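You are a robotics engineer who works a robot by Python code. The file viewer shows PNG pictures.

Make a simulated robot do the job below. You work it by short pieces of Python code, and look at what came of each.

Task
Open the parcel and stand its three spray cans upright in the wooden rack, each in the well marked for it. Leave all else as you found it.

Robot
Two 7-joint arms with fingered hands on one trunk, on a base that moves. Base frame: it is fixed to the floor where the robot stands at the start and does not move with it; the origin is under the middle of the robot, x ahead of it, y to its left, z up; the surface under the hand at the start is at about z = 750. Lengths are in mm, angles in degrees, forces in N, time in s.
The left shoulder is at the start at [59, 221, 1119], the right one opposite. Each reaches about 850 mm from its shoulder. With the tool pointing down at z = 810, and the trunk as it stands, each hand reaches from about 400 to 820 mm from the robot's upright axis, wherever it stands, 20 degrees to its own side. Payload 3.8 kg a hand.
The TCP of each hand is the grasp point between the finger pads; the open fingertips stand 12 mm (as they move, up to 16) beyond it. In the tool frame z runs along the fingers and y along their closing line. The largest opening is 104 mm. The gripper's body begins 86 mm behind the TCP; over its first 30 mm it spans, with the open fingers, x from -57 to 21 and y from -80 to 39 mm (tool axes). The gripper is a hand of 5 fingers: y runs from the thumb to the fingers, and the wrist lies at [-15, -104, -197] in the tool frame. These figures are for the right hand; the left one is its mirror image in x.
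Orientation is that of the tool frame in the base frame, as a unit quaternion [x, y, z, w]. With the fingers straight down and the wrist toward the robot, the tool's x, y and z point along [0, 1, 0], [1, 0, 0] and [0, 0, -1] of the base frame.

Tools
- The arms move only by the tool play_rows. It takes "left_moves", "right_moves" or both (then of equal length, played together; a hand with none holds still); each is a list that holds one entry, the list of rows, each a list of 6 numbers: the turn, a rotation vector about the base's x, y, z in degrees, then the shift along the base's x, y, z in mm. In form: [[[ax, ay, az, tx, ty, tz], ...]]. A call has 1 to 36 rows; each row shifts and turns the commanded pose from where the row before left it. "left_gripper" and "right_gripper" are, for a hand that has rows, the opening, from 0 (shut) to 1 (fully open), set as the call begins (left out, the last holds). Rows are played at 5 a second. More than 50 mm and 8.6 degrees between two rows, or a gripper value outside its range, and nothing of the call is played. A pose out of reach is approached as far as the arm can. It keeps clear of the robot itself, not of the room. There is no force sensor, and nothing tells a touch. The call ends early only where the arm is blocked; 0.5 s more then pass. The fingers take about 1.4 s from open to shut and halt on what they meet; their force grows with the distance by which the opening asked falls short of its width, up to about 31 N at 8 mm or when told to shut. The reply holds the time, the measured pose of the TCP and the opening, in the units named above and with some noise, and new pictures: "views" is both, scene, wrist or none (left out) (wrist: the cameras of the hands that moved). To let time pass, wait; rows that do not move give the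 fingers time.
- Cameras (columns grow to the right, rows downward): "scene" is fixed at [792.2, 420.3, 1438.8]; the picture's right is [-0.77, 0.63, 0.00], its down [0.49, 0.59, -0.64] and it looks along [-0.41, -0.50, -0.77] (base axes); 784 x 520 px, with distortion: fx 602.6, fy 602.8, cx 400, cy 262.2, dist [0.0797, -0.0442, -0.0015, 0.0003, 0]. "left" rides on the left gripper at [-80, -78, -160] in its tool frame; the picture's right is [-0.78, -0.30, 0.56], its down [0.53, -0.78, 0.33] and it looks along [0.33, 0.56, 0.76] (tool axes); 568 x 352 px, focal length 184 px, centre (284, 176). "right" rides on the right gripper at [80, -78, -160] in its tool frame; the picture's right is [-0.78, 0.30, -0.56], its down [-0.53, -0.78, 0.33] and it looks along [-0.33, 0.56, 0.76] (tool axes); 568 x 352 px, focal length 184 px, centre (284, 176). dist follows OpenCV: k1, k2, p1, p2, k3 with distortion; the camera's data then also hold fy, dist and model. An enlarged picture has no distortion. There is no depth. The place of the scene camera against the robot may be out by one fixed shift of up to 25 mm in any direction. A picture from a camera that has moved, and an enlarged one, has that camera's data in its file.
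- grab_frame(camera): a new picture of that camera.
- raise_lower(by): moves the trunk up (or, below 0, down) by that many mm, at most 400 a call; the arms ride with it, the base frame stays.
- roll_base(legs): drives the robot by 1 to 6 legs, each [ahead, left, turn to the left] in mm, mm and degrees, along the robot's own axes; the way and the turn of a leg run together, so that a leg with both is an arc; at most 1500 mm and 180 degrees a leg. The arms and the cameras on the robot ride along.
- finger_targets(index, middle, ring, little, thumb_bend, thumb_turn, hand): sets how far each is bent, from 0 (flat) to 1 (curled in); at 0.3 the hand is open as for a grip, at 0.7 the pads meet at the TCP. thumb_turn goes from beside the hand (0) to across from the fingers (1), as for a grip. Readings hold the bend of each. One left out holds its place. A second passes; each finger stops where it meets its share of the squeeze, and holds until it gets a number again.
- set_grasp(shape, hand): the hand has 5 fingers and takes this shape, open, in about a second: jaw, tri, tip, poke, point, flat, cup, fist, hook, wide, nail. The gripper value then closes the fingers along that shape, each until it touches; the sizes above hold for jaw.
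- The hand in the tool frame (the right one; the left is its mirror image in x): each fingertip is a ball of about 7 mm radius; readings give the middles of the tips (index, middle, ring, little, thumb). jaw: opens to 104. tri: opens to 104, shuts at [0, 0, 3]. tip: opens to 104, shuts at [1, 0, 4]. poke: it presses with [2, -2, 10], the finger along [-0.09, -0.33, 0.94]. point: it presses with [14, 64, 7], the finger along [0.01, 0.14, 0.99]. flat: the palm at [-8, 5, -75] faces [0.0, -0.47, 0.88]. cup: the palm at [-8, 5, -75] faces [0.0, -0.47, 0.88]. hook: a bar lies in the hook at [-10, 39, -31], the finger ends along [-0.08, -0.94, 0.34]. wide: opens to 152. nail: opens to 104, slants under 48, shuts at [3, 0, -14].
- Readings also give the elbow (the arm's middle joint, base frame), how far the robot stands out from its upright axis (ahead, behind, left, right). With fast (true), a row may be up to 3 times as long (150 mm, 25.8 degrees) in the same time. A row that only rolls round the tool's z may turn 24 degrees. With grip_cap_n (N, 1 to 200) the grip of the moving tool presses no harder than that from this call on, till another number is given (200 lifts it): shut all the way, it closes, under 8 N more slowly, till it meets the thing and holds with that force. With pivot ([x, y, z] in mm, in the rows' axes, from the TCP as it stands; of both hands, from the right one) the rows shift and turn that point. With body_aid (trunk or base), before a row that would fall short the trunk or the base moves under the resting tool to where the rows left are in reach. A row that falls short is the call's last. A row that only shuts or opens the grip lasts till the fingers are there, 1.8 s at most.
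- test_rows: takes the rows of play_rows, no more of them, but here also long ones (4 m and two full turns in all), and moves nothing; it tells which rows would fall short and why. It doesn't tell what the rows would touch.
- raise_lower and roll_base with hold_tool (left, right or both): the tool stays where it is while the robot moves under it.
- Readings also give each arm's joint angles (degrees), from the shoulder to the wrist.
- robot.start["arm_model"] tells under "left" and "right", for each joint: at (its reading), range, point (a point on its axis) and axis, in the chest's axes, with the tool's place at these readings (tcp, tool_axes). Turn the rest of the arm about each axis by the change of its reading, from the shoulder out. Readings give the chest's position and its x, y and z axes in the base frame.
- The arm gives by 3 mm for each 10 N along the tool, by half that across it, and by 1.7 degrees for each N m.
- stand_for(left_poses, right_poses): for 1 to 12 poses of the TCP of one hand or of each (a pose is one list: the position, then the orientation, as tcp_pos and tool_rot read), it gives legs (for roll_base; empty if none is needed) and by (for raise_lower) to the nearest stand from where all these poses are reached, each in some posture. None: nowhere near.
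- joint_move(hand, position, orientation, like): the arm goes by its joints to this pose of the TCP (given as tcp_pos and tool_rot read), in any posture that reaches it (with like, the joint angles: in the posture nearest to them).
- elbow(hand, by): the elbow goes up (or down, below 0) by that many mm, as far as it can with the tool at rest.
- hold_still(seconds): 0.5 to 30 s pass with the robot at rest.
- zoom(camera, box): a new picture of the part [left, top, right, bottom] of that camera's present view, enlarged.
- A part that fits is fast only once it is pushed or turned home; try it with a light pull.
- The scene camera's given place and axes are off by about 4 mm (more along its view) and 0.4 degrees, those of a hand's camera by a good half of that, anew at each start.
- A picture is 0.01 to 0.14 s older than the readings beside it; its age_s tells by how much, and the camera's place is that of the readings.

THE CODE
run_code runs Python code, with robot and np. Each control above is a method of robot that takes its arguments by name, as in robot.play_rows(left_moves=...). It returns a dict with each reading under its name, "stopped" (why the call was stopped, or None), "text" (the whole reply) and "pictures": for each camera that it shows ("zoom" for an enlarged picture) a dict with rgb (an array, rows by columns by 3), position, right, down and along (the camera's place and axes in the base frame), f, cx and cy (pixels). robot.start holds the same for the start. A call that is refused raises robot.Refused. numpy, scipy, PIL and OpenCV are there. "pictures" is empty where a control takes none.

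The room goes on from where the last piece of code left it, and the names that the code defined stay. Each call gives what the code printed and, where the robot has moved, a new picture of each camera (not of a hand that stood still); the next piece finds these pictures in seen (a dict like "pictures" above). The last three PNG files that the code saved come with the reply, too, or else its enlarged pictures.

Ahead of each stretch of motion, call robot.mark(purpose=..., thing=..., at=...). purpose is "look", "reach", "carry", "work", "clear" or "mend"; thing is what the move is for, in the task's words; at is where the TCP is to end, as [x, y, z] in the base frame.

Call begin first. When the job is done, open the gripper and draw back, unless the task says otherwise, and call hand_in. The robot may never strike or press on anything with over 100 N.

Request:
begin()

```text
The code runs in /workdir/runs/start0.
t: 0.0
left_tcp_pos: [452.8, 319.4, 992.4]
left_tool_rot: [0.707, 0.707, 0.0, 0.001]
left_opening: 103.6
left_shape: jaw
left_bend: [0.3, 0.3, 0.3, 0.3, 0.3, 0.97]
left_fingertips: [[-5.6, 58.3, 2.7], [11.8, 58.7, 2.7], [27.6, 60.2, -0.1], [43.0, 57.5, -19.3], [-0.4, -59.5, 2.7]]
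left_joint angles: [30.4, 44.9, 10.5, 130.0, 49.1, -108.5, 21.9]
left_elbow: [158.0, 430.2, 939.2]
right_tcp_pos: [536.1, -160.4, 985.8]
right_tool_rot: [0.708, 0.707, 0.0, 0.0]
right_opening: 103.5
right_shape: jaw
right_bend: [0.3, 0.3, 0.3, 0.3, 0.3, 0.97]
right_fingertips: [[6.2, 58.0, 2.7], [-11.2, 59.2, 3.2], [-27.6, 58.8, -0.5], [-43.1, 56.7, -19.2], [-0.5, -58.8, 2.0]]
right_joint angles: [49.5, 11.8, -14.1, 116.1, 13.4, -115.1, 19.6]
right_elbow: [262.4, -273.3, 915.5]
trunk travel left (down, up): [-200.0, 256.0]
robot x, y, heading: [1.3, 0.5, 0.1]
stands out: [612.0, 317.0, 508.0, 334.0]
chest position: [20.2, -0.6, 1125.2]
chest axes: [[0.9851, 0.0, -0.1722], [0.0, 1.0, -0.0001], [0.1722, 0.0001, 0.9851]]
at 0 s; pictures: scene, right, left
```

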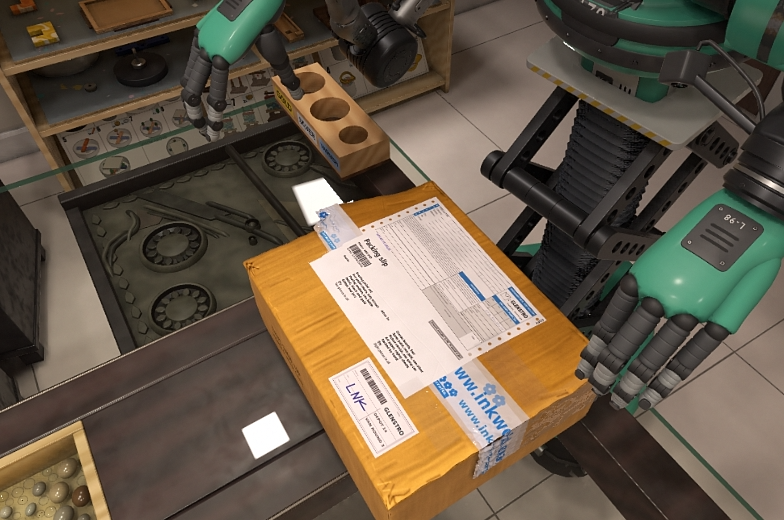

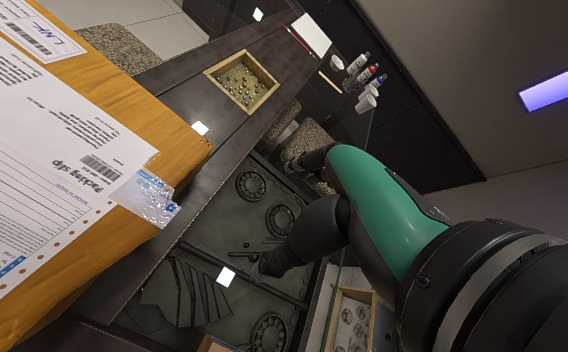

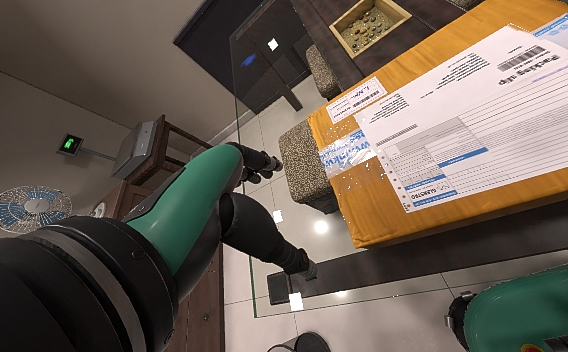

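```python
print(robot.start.keys())
import json
print({k:v for k,v in robot.start.items() if k not in ('pictures','text')})
for c,p in robot.start['pictures'].items():
    print(c,{k:v for k,v in p.items() if k!='rgb'})
r=robot.zoom(camera='scene',box=[250,40,420,200])
r=robot.zoom(camera='scene',box=[230,160,450,320])
r=robot.zoom(camera='scene',box=[370,320,620,520])
```

```text
dict_keys(['stopped', 'text', 't', 'left_tcp_pos', 'left_tool_rot', 'left_opening', 'left_shape', 'left_bend', 'left_fingertips', 'left_joint angles', 'left_elbow', 'right_tcp_pos', 'right_tool_rot', 'right_opening', 'right_shape', 'right_bend', 'right_fingertips', 'right_joint angles', 'right_elbow', 'trunk travel left (down, up)', 'robot x, y, heading', 'stands out', 'chest position', 'chest axes', 'pictures', 'arm_model'])
{'stopped': None, 't': 0.0, 'left_tcp_pos': [452.8, 319.4, 992.4], 'left_tool_rot': [0.707, 0.707, 0.0, 0.001], 'left_opening': 103.6, 'left_shape': 'jaw', 'left_bend': [0.3, 0.3, 0.3, 0.3, 0.3, 0.97], 'left_fingertips': [[-5.6, 58.3, 2.7], [11.8, 58.7, 2.7], [27.6, 60.2, -0.1], [43.0, 57.5, -19.3], [-0.4, -59.5, 2.7]], 'left_joint angles': [30.4, 44.9, 10.5, 130.0, 49.1, -108.5, 21.9], 'left_elbow': [158.0, 430.2, 939.2], 'right_tcp_pos': [536.1, -160.4, 985.8], 'right_tool_rot': [0.708, 0.707, 0.0, 0.0], 'right_opening': 103.5, 'right_shape': 'jaw', 'right_bend': [0.3, 0.3, 0.3, 0.3, 0.3, 0.97], 'right_fingertips': [[6.2, 58.0, 2.7], [-11.2, 59.2, 3.2], [-27.6, 58.8, -0.5], [-43.1, 56.7, -19.2], [-0.5, -58.8, 2.0]], 'right_joint angles': [49.5, 11.8, -14.1, 116.1, 13.4, -115.1, 19.6], 'right_elbow': [262.4, -273.3, 915.5], 'trunk travel left (down, up)': [-200.0, 256.0], 'robot x, y, heading': [1.3, 0.5, 0.1], 'stands out': [612.0, 317.0, 508.0, 334.0], 'chest position':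 [20.2, -0.6, 1125.2], 'chest axes': [[0.9851, 0.0, -0.1722], [0.0, 1.0, -0.0001], [0.1722, 0.0001, 0.9851]], 'arm_model': {'left': {'at': [30.37, 44.9, 10.54, 130.0, 49.14, -108.49, 21.95], 'range': [[-66.0, 170.0], [-23.0, 147.0], [-147.0, 147.0], [2.0, 144.0], [-164.0, 164.0], [-115.0, 115.0], [-172.0, 172.0]], 'point': [[39.7, 152.0, 0.2], [39.7, 221.0, 0.2], [71.1, 282.9, -53.3], [167.5, 431.0, -160.2], [229.2, 412.3, -72.3], [311.6, 333.2, 119.3], [351.8, 333.2, 81.7]], 'axis': [[0.0, -1.0, -0.0001], [0.8627, 0.0, 0.5058], [-0.3583, -0.7059, 0.6111], [0.5088, -0.6964, -0.5061], [-0.3694, 0.3544, -0.859], [-0.2552, -0.9276, -0.273], [-0.7303, -0.0001, 0.6831]], 'slides': [False, False, False, False, False, False, False], 'tcp': [448.5, 318.2, -57.1], 'tool_axes': [[-0.0002, 1.0, 0.0], [0.9851, 0.0001, 0.1721], [0.1721, 0.0001, -0.9851]]}, 'right': {'at': [49.48, 11.81, -14.1, 116.05, 13.37, -115.09, 19.62], 'range': [[-66.0, 170.0], [-23.0, 147.0], [-147.0, 147.0], [2.0, 144.0], [-164.0, 164.0], [-115.0, 115.0], [-172.0, 172.0]], 'point': [[39.7, -152.2, 0.2], [39.7, -221.2, 0.2], [104.9, -239.1, -55.5], [276.8, -273.9, -164.6], [333.9, -244.3, -76.5], [394.8, -176.5, 127.0], [435.0, -176.5, 89.4]], 'axis': [[0.0, -1.0, -0.0001], [-0.6495, 0.0, -0.7604], [0.7443, -0.2047, -0.6357], [0.0072, -0.9494, 0.3141], [0.2731, 0.3041, 0.9127], [0.2295, -0.9419, 0.2451], [0.7303, 0.0001, -0.6831]], 'slides': [False, False, False, False, False, False, False], 'tcp': [531.6, -161.5, -49.3], 'tool_axes': [[-0.0001, 1.0, 0.0001], [0.9851, 0.0001, 0.1721], [0.1721, 0.0001, -0.9851]]}}}
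scene {'position': array([ 792.2,  420.3, 1438.8]), 'right': array([-0.7741,  0.6331,  0.    ]), 'down': array([ 0.4851,  0.5931, -0.6425]), 'along': array([-0.4068, -0.4974, -0.7663]), 'f': 602.6, 'cx': 400.0, 'cy': 262.2, 'fy': 602.8, 'dist': array([ 0.0797, -0.0442, -0.0015,  0.0003,  0.    ]), 'model': 'radial', 'age_s': 0.125}
right {'position': array([ 457.2,  -81.9, 1145.4]), 'right': array([ 0.2972, -0.7757,  0.5567]), 'down': array([-0.777 , -0.5354, -0.3312]), 'along': array([ 0.555 , -0.3341, -0.7618]), 'f': 183.8, 'cx': 284.0, 'cy': 176.0, 'age_s': 0.1}
left {'position': array([ 374.1,  238.3, 1152.3]), 'right': array([-0.2961, -0.7755, -0.5576]), 'down': array([-0.7767,  0.5353, -0.332 ]), 'along': array([ 0.5559,  0.3348, -0.7608]), 'f': 183.8, 'cx': 284.0, 'cy': 176.0, 'age_s': 0.119}
at 0 s; pictures: 002_zoom.png, 003_zoom.png, 004_zoom.png
```

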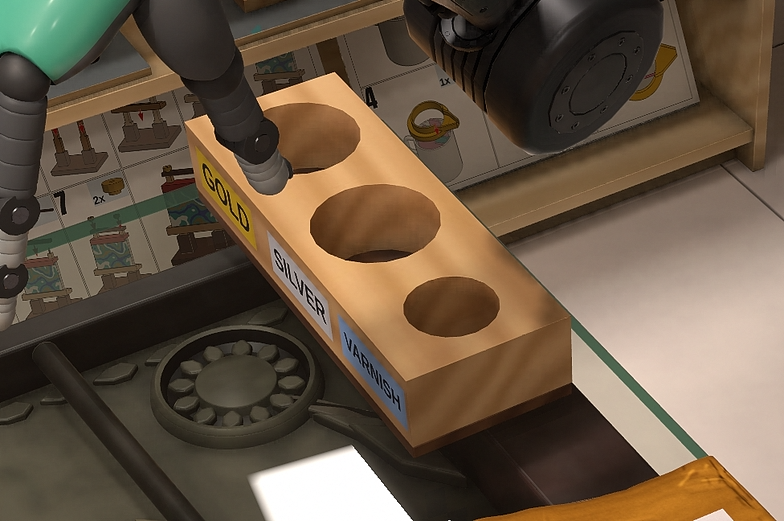

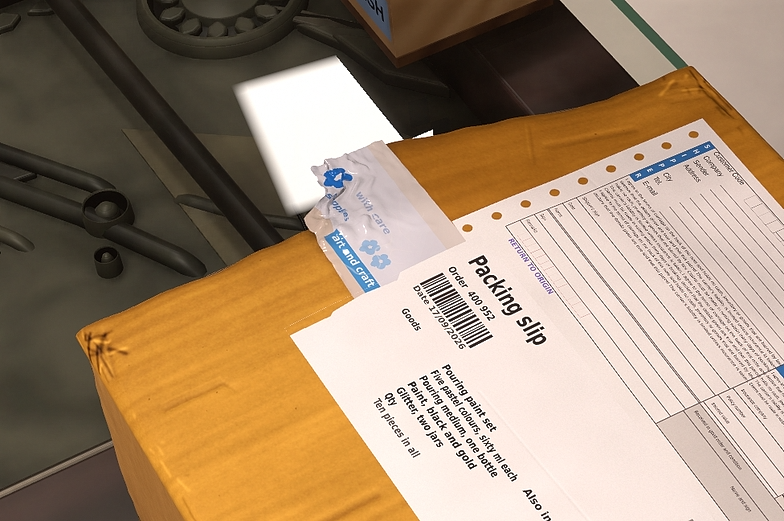

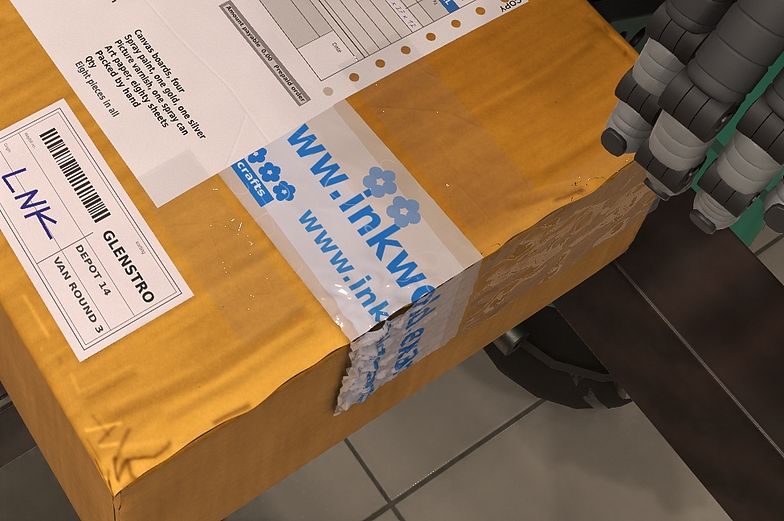

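```python
r=robot.zoom(camera='scene',box=[430,380,560,490])
r=robot.zoom(camera='scene',box=[290,185,400,265])
r=robot.zoom(camera='scene',box=[230,240,440,520])
```

```text
at 0 s; pictures: 005_zoom.png, 006_zoom.png, 007_zoom.png
```

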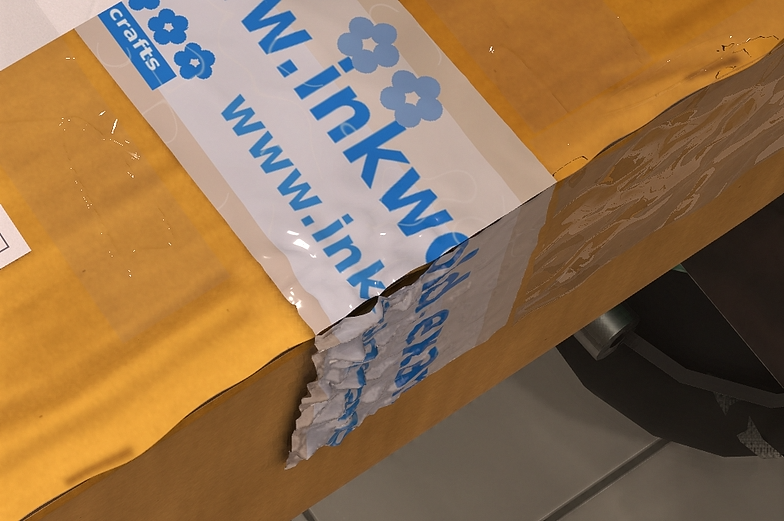

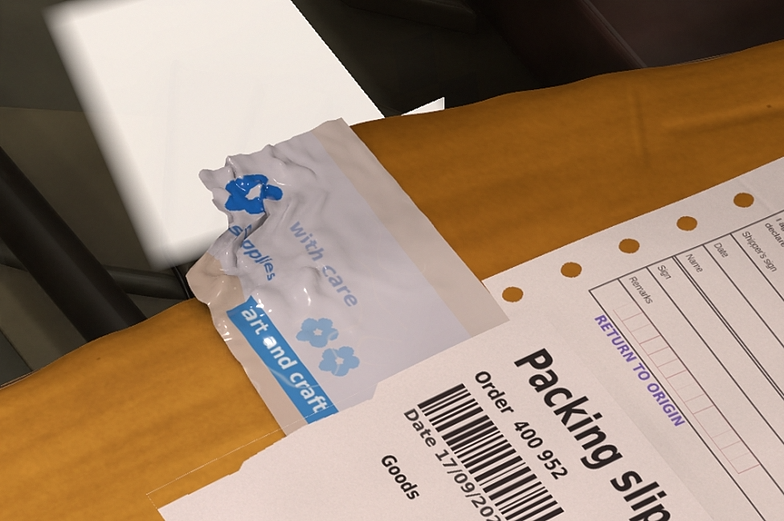

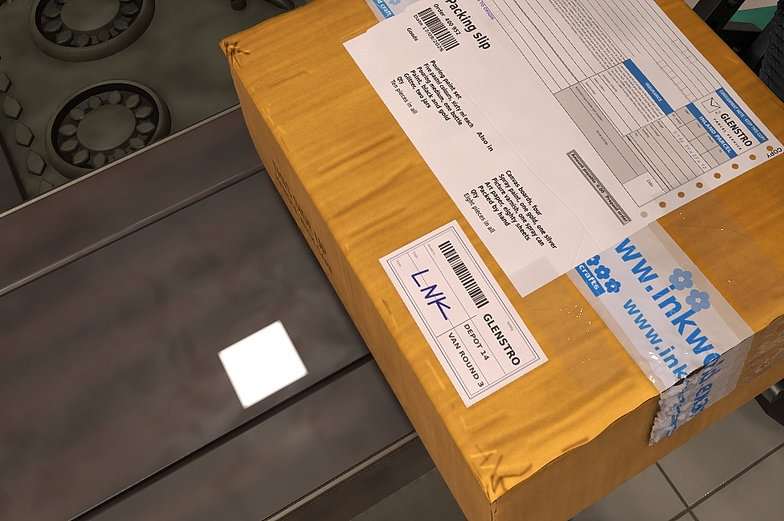

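```python
r=robot.zoom(camera='right',box=[0,60,260,340])
r=robot.zoom(camera='left',box=[290,0,568,270])
r=robot.zoom(camera='right',box=[180,0,420,140])
```

```text
at 0 s; pictures: 008_zoom.png, 009_zoom.png, 010_zoom.png
```

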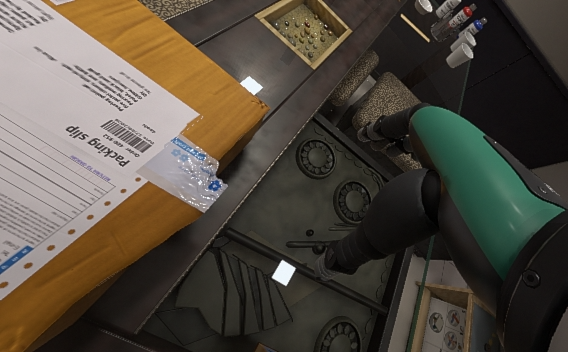

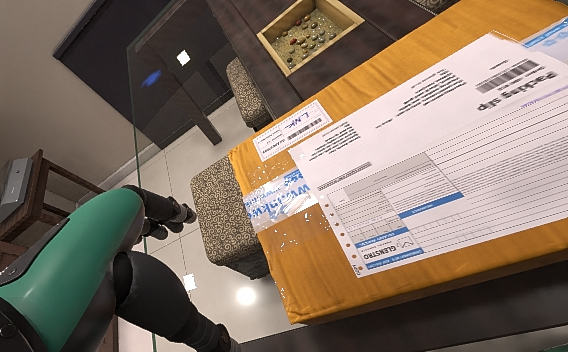

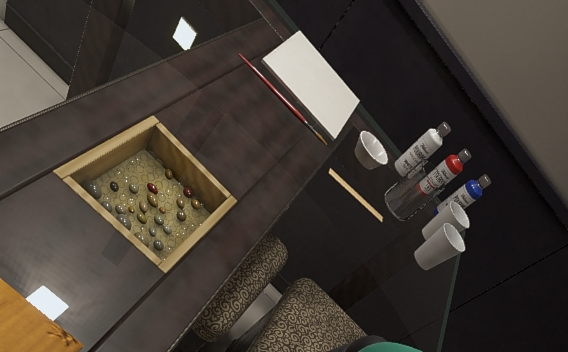

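```python
import cv2
from scipy.spatial.transform import Rotation as Rot
from PIL import Image
def ray(p,uv):
    u,v=uv
    f=p['f'];fy=p.get('fy',f)
    if 'dist' in p and p['dist'] is not None and np.any(p['dist']):
        K=np.array([[f,0,p['cx']],[0,fy,p['cy']],[0,0,1.]])
        x,y=cv2.undistortPoints(np.array([[[u,v]]],float),K,np.array(p['dist'],float))[0,0]
    else:
        x=(u-p['cx'])/f;y=(v-p['cy'])/fy
    d=np.array(p['along'])+x*np.array(p['right'])+y*np.array(p['down'])
    return np.array(p['position'],float),d/np.linalg.norm(d)
def onz(p,uv,z):
    o,d=ray(p,uv);return o+d*(z-o[2])/d[2]
def tri(*obs):
    A=np.zeros((3,3));b=np.zeros(3);rs=[]
    for p,uv in obs:
        o,d=ray(p,uv);M=np.eye(3)-np.outer(d,d);A+=M;b+=M@o;rs.append((o,M))
    X=np.linalg.solve(A,b)
    return X.round(1),[round(float(np.linalg.norm(M@(X-o))),1) for o,M in rs]
def proj(p,X):
    X=np.atleast_2d(np.array(X,float))-p['position']
    x=X@p['right']/(X@p['along']);y=X@p['down']/(X@p['along'])
    if 'dist' in p and p['dist'] is not None and np.any(p['dist']):
        k1,k2,p1,p2,k3=p['dist'];r2=x*x+y*y;k=1+k1*r2+k2*r2**2+k3*r2**3
        x,y=x*k+2*p1*x*y+p2*(r2+2*x*x),y*k+p1*(r2+2*y*y)+2*p2*x*y
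    return np.c_[p['cx']+p['f']*x,p['cy']+p.get('fy',p['f'])*y]
S0=robot.start['pictures']['scene'];R0=robot.start['pictures']['right'];L0=robot.start['pictures']['left']
print('far right corner',tri((S0,(244,262)),(R0,(214,145))))
print('far left corner',tri((S0,(388,508)),(L0,(307,118))))
print('slip corner far right',tri((S0,(309,263)),(R0,(159,151)),(L0,(507,24))))
print('slip corner far left',tri((S0,(406,399)),(L0,(354,116))))
print('tab corner near',tri((S0,(338,204)),(R0,(162,229))))
print('tab corner far',tri((S0,(318,211)),(R0,(181,207))))
def zm(cam,box):
    return robot.zoom(camera=cam,box=box)['pictures']['zoom']
ZR=zm('right',[100,130,230,250])
ZL=zm('left',[295,85,405,200])
ZL2=zm('left',[330,180,440,270])
```

```text
far right corner (array([634.9, -68.9, 866.7]), [4.2, 4.2])
far left corner (array([681.9, 266.8, 859.5]), [0.8, 0.8])
slip corner far right (array([576. , -16.1, 870.4]), [2.8, 3.6, 1.4])
slip corner far left (array([601.8, 195.5, 868.8]), [1.6, 1.6])
tab corner near (array([489. , -77.4, 871.3]), [2.4, 2.4])
tab corner far (array([519.9, -80.3, 875.2]), [1.4, 1.4])
at 0 s; pictures: 011_zoom.png, 012_zoom.png, 013_zoom.png
```

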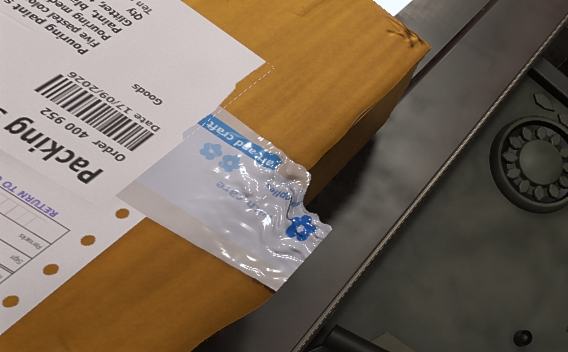

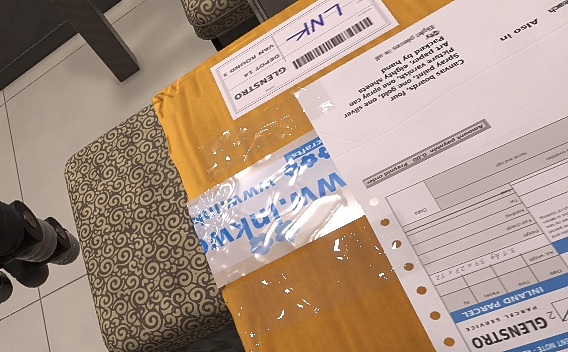

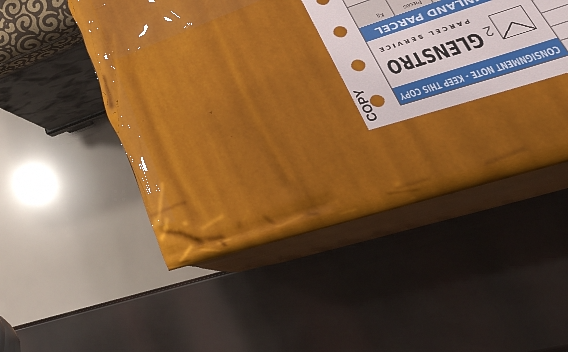

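```python
Z1=zm('scene',[330,420,460,520])
Z2=zm('scene',[230,235,360,365])
Z3=zm('scene',[390,165,560,300])
```

```text
at 0 s; pictures: 014_zoom.png, 015_zoom.png, 016_zoom.png
```

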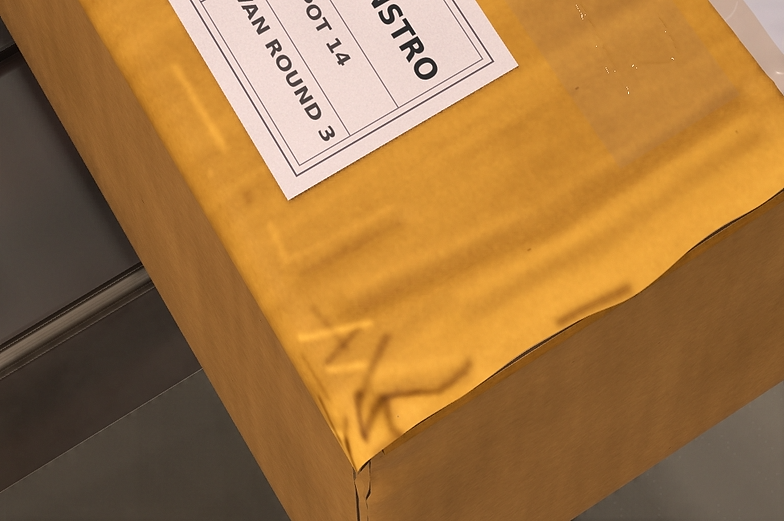

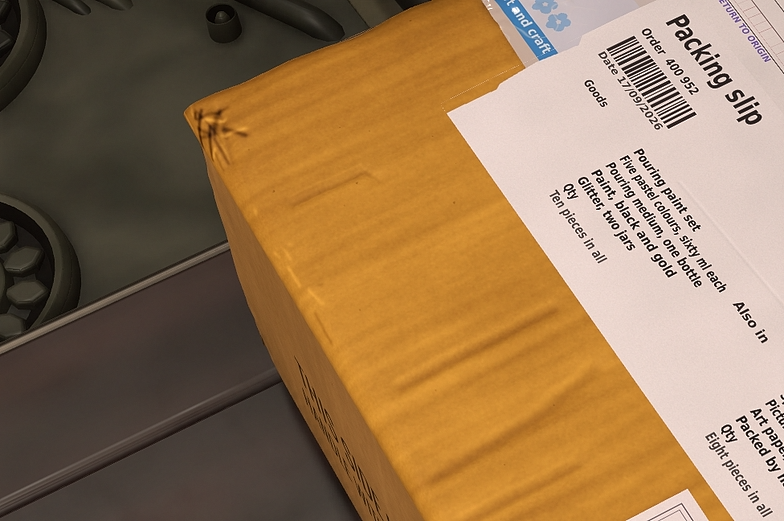

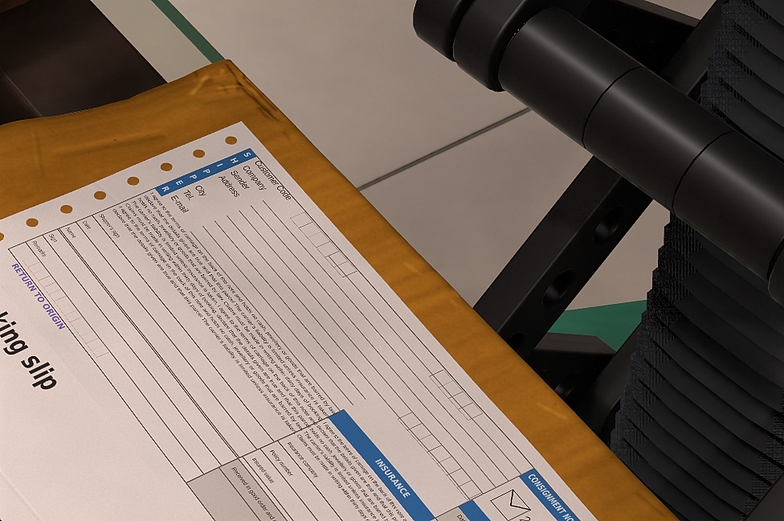

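```python
Z4=zm('left',[420,130,568,240])
Z5=zm('right',[0,210,170,352])
Z6=zm('scene',[520,300,650,440])
```

```text
at 0 s; pictures: 017_zoom.png, 018_zoom.png, 019_zoom.png
```

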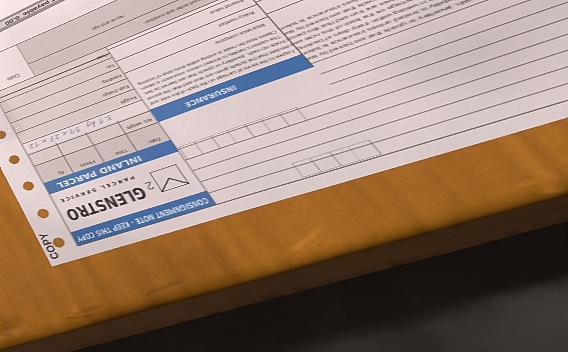

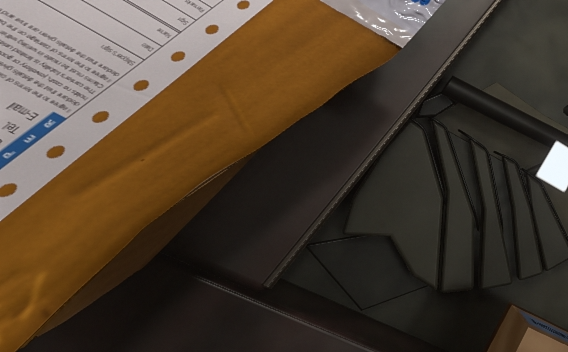

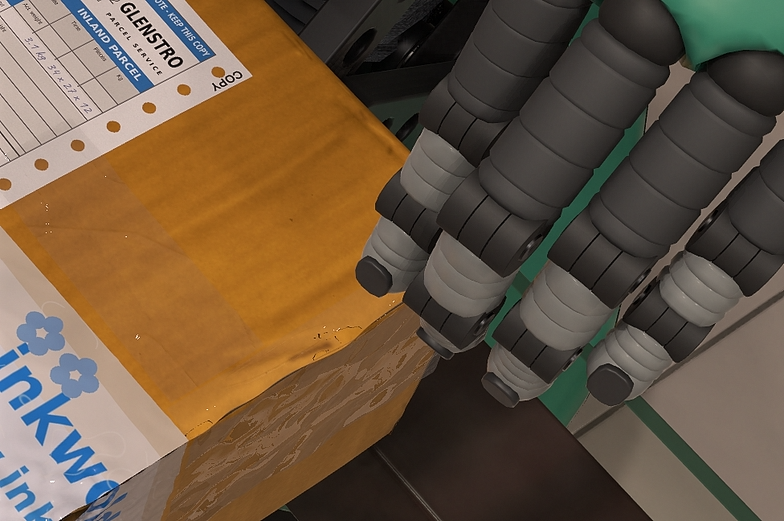

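```python
def ortho(pics,z,x0,x1,y0,y1,s=3.0):
    # image: up = +x, left = +y
    xs=np.arange(x1,x0,-1/s);ys=np.arange(y1,y0,-1/s)
    X,Y=np.meshgrid(xs,ys,indexing='ij')
    P=np.c_[X.ravel(),Y.ravel(),np.full(X.size,z)]
    out=np.zeros(X.shape+(3,),np.uint8)
    for p in pics:
        uv=proj(p,P).reshape(X.shape+(2,)).astype(np.float32)
        h,w=p['rgb'].shape[:2]
        m=(uv[...,0]>=0)&(uv[...,0]<w-1)&(uv[...,1]>=0)&(uv[...,1]<h-1)&(((P-p['position'])@p['along']).reshape(X.shape)>0)
        im=cv2.remap(np.ascontiguousarray(p['rgb']),uv[...,0],uv[...,1],cv2.INTER_CUBIC)
        out[m]=im[m]
    return out
def grid(im,x0,x1,y0,y1,s,step=50):
    im=im.copy()
    for x in range(int(np.ceil(x0/step))*step,int(x1)+1,step):
        r=int((x1-x)*s);cv2.line(im,(0,r),(12,r),(0,255,0),1);cv2.putText(im,str(x),(14,r+4),0,0.45,(0,255,0),1)
    for y in range(int(np.ceil(y0/step))*step,int(y1)+1,step):
        c=int((y1-y)*s);cv2.line(im,(c,0),(c,12),(0,255,0),1);cv2.putText(im,str(y),(c-12,26),0,0.45,(0,255,0),1)
    return im
tiles=[S0]
for u in range(230,620,130):
    for v in range(170,520,87):
        tiles.append(zm('scene',[u-5,min(v-3,427),u+135,min(v+90,520)]))
im=ortho(tiles,868,340,720,-110,340,3)
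Image.fromarray(grid(im,340,720,-110,340,3)).save('top.png')
im=ortho(tiles,868,470,620,130,310,7)
Image.fromarray(grid(im,470,620,130,310,7,10)).save('top2.png')
im=ortho(tiles,868,460,610,-95,85,7)
Image.fromarray(grid(im,460,610,-95,85,7,10)).save('top3.png')
```

```text
at 0 s; pictures: top.png, top2.png, top3.png
```

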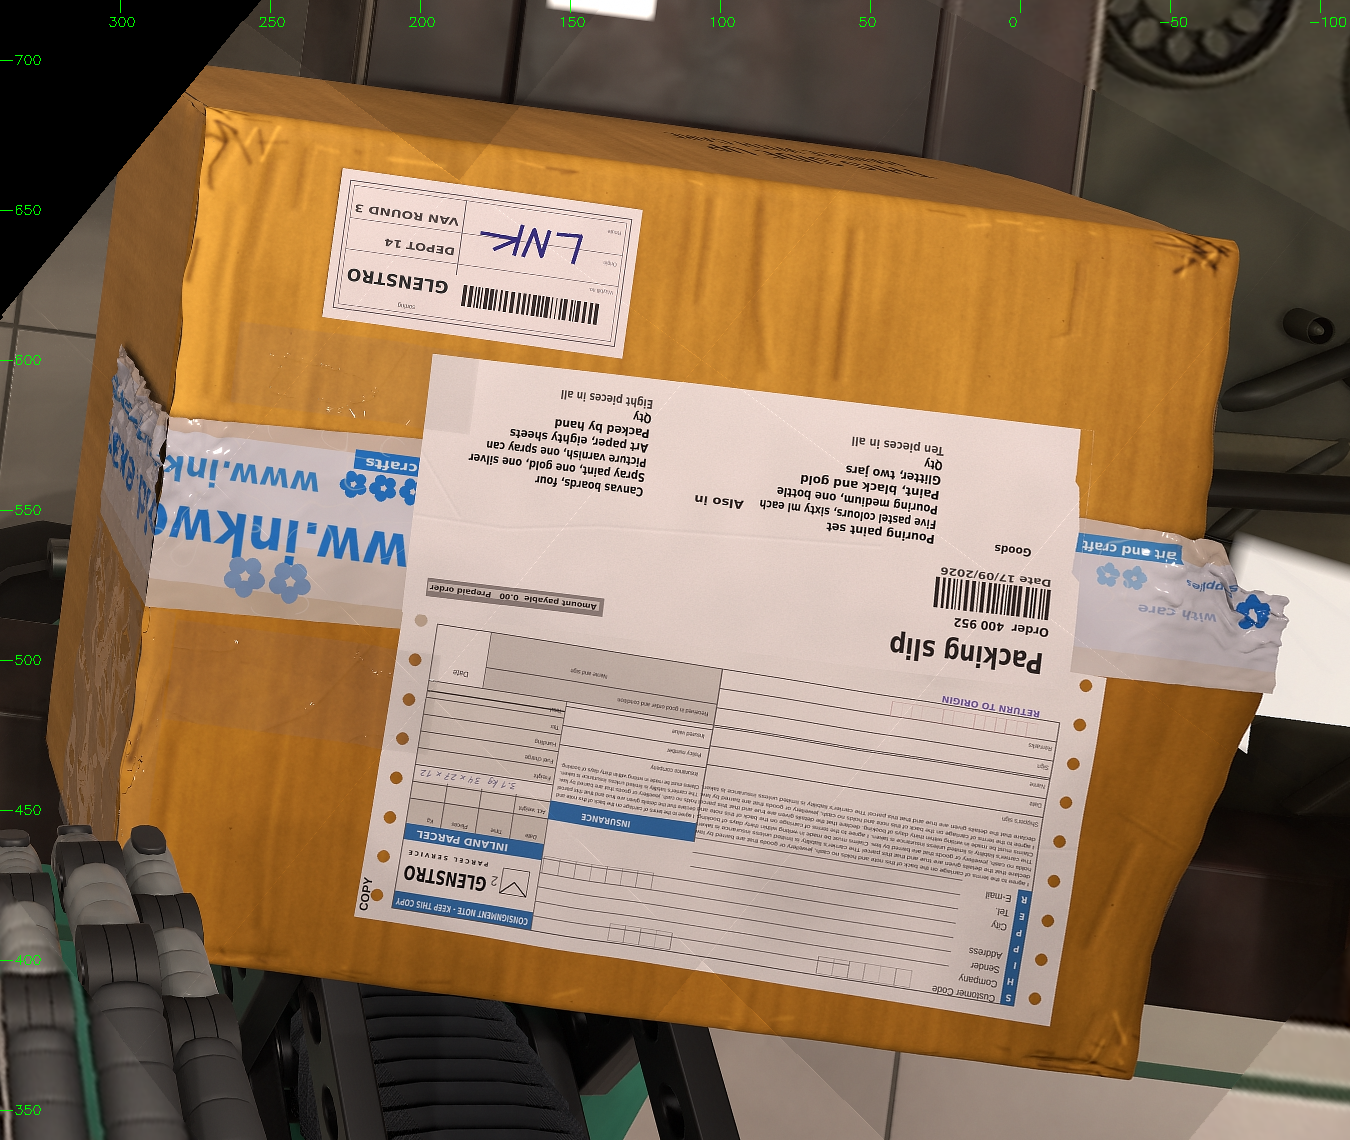

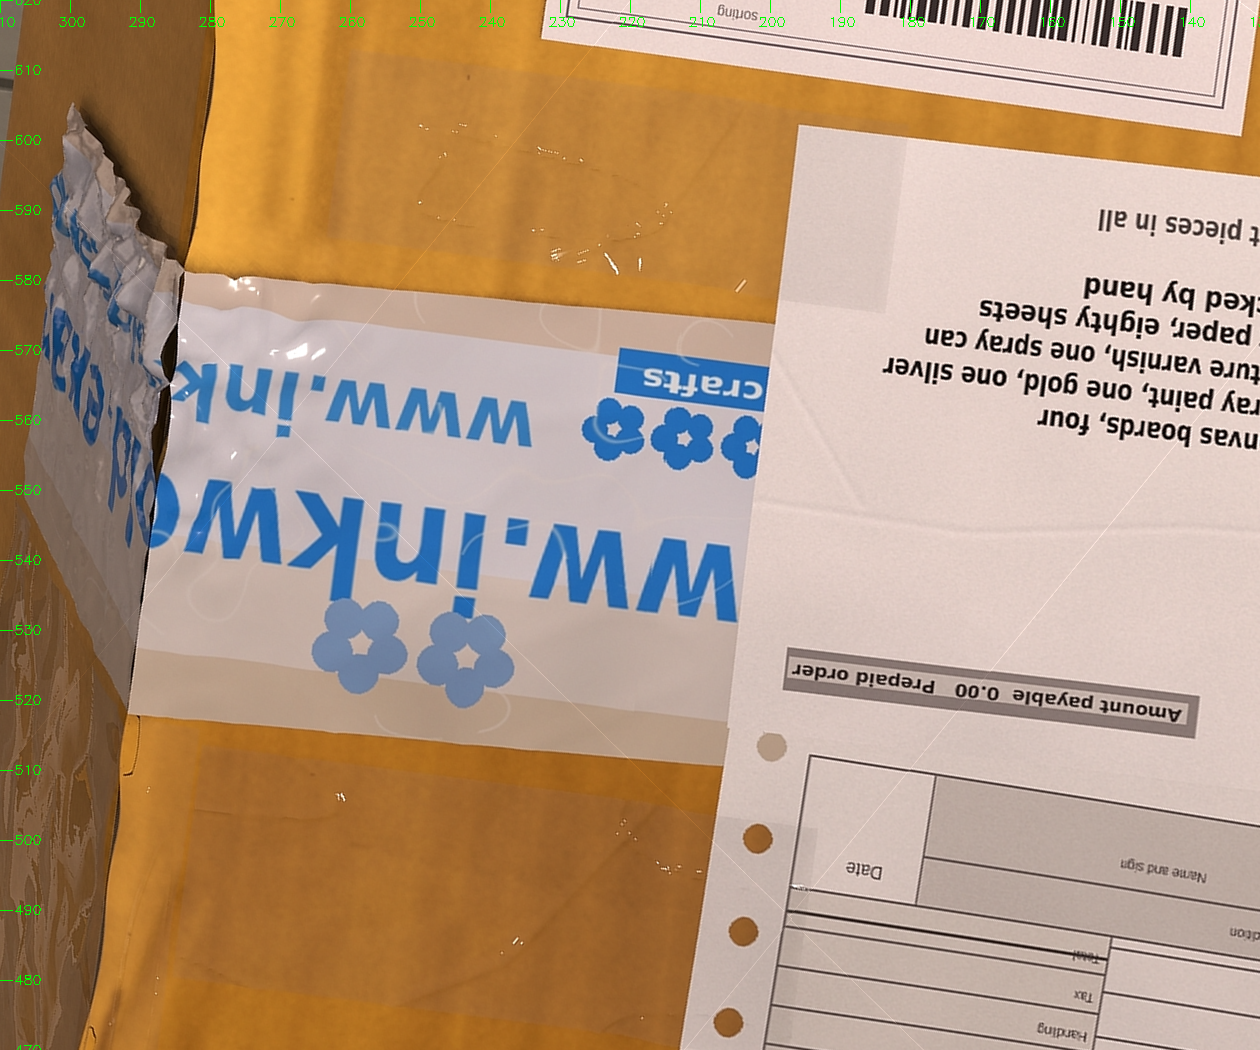

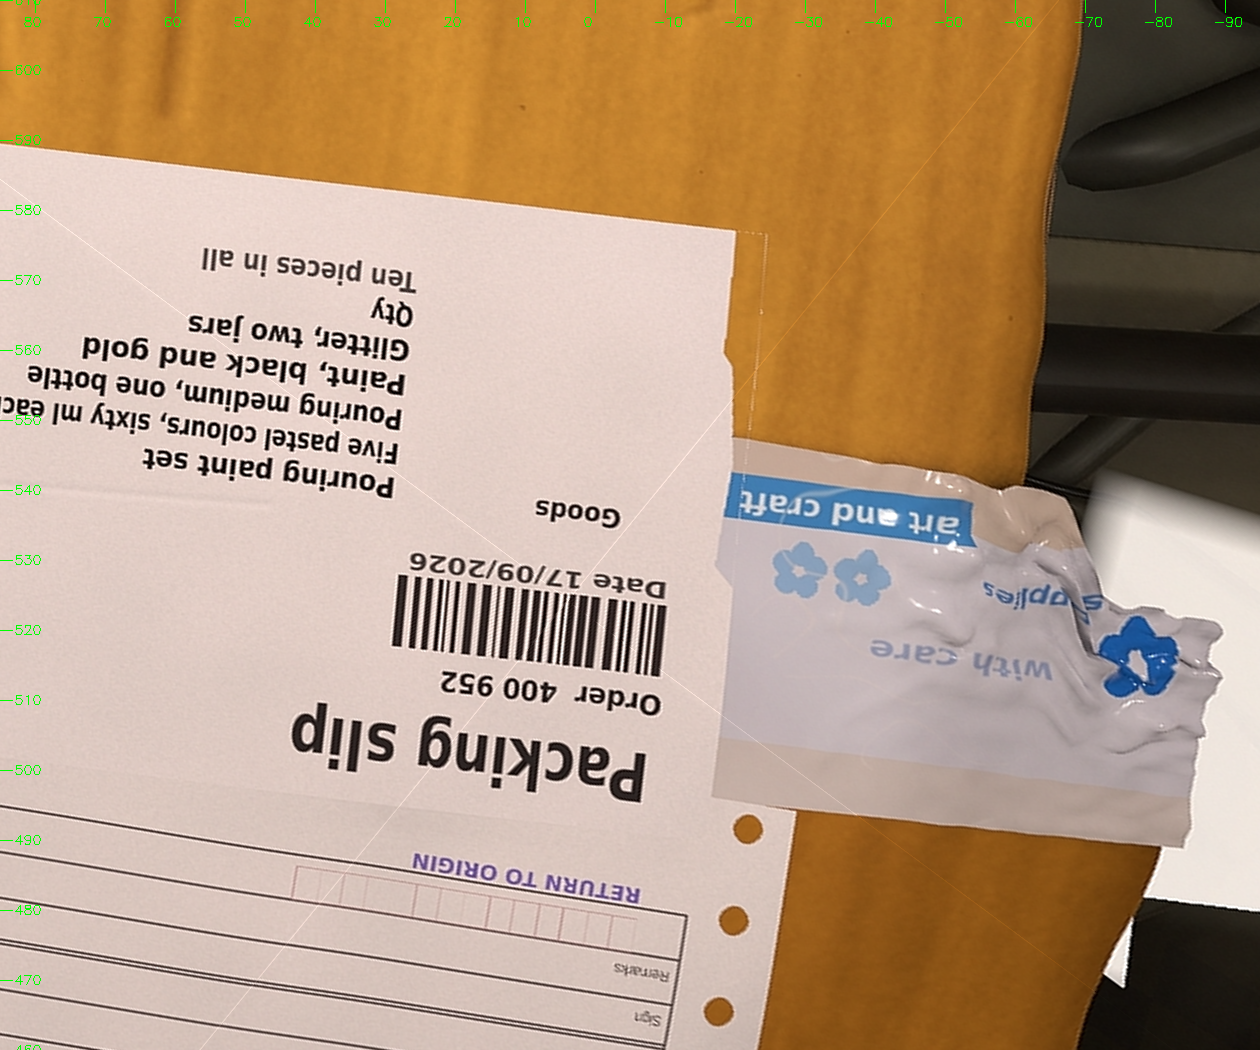

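```python
tilesS=tiles
tilesR=[R0];tilesL=[L0]
for u in range(0,230,75):
    for v in range(0,330,47):
        tilesR.append(zm('right',[u,v,u+90,min(v+56,352)]))
for u in range(295,560,70):
    for v in range(0,260,47):
        tilesL.append(zm('left',[min(u,478),v,min(u+90,568),v+56]))
for n,t in (('R',tilesR),('L',tilesL)):
    im=ortho(t,868,340,720,-110,340,3)
    Image.fromarray(grid(im,340,720,-110,340,3)).save('top%s.png'%n)
```

```text
at 0 s; pictures: topR.png, topL.png
```

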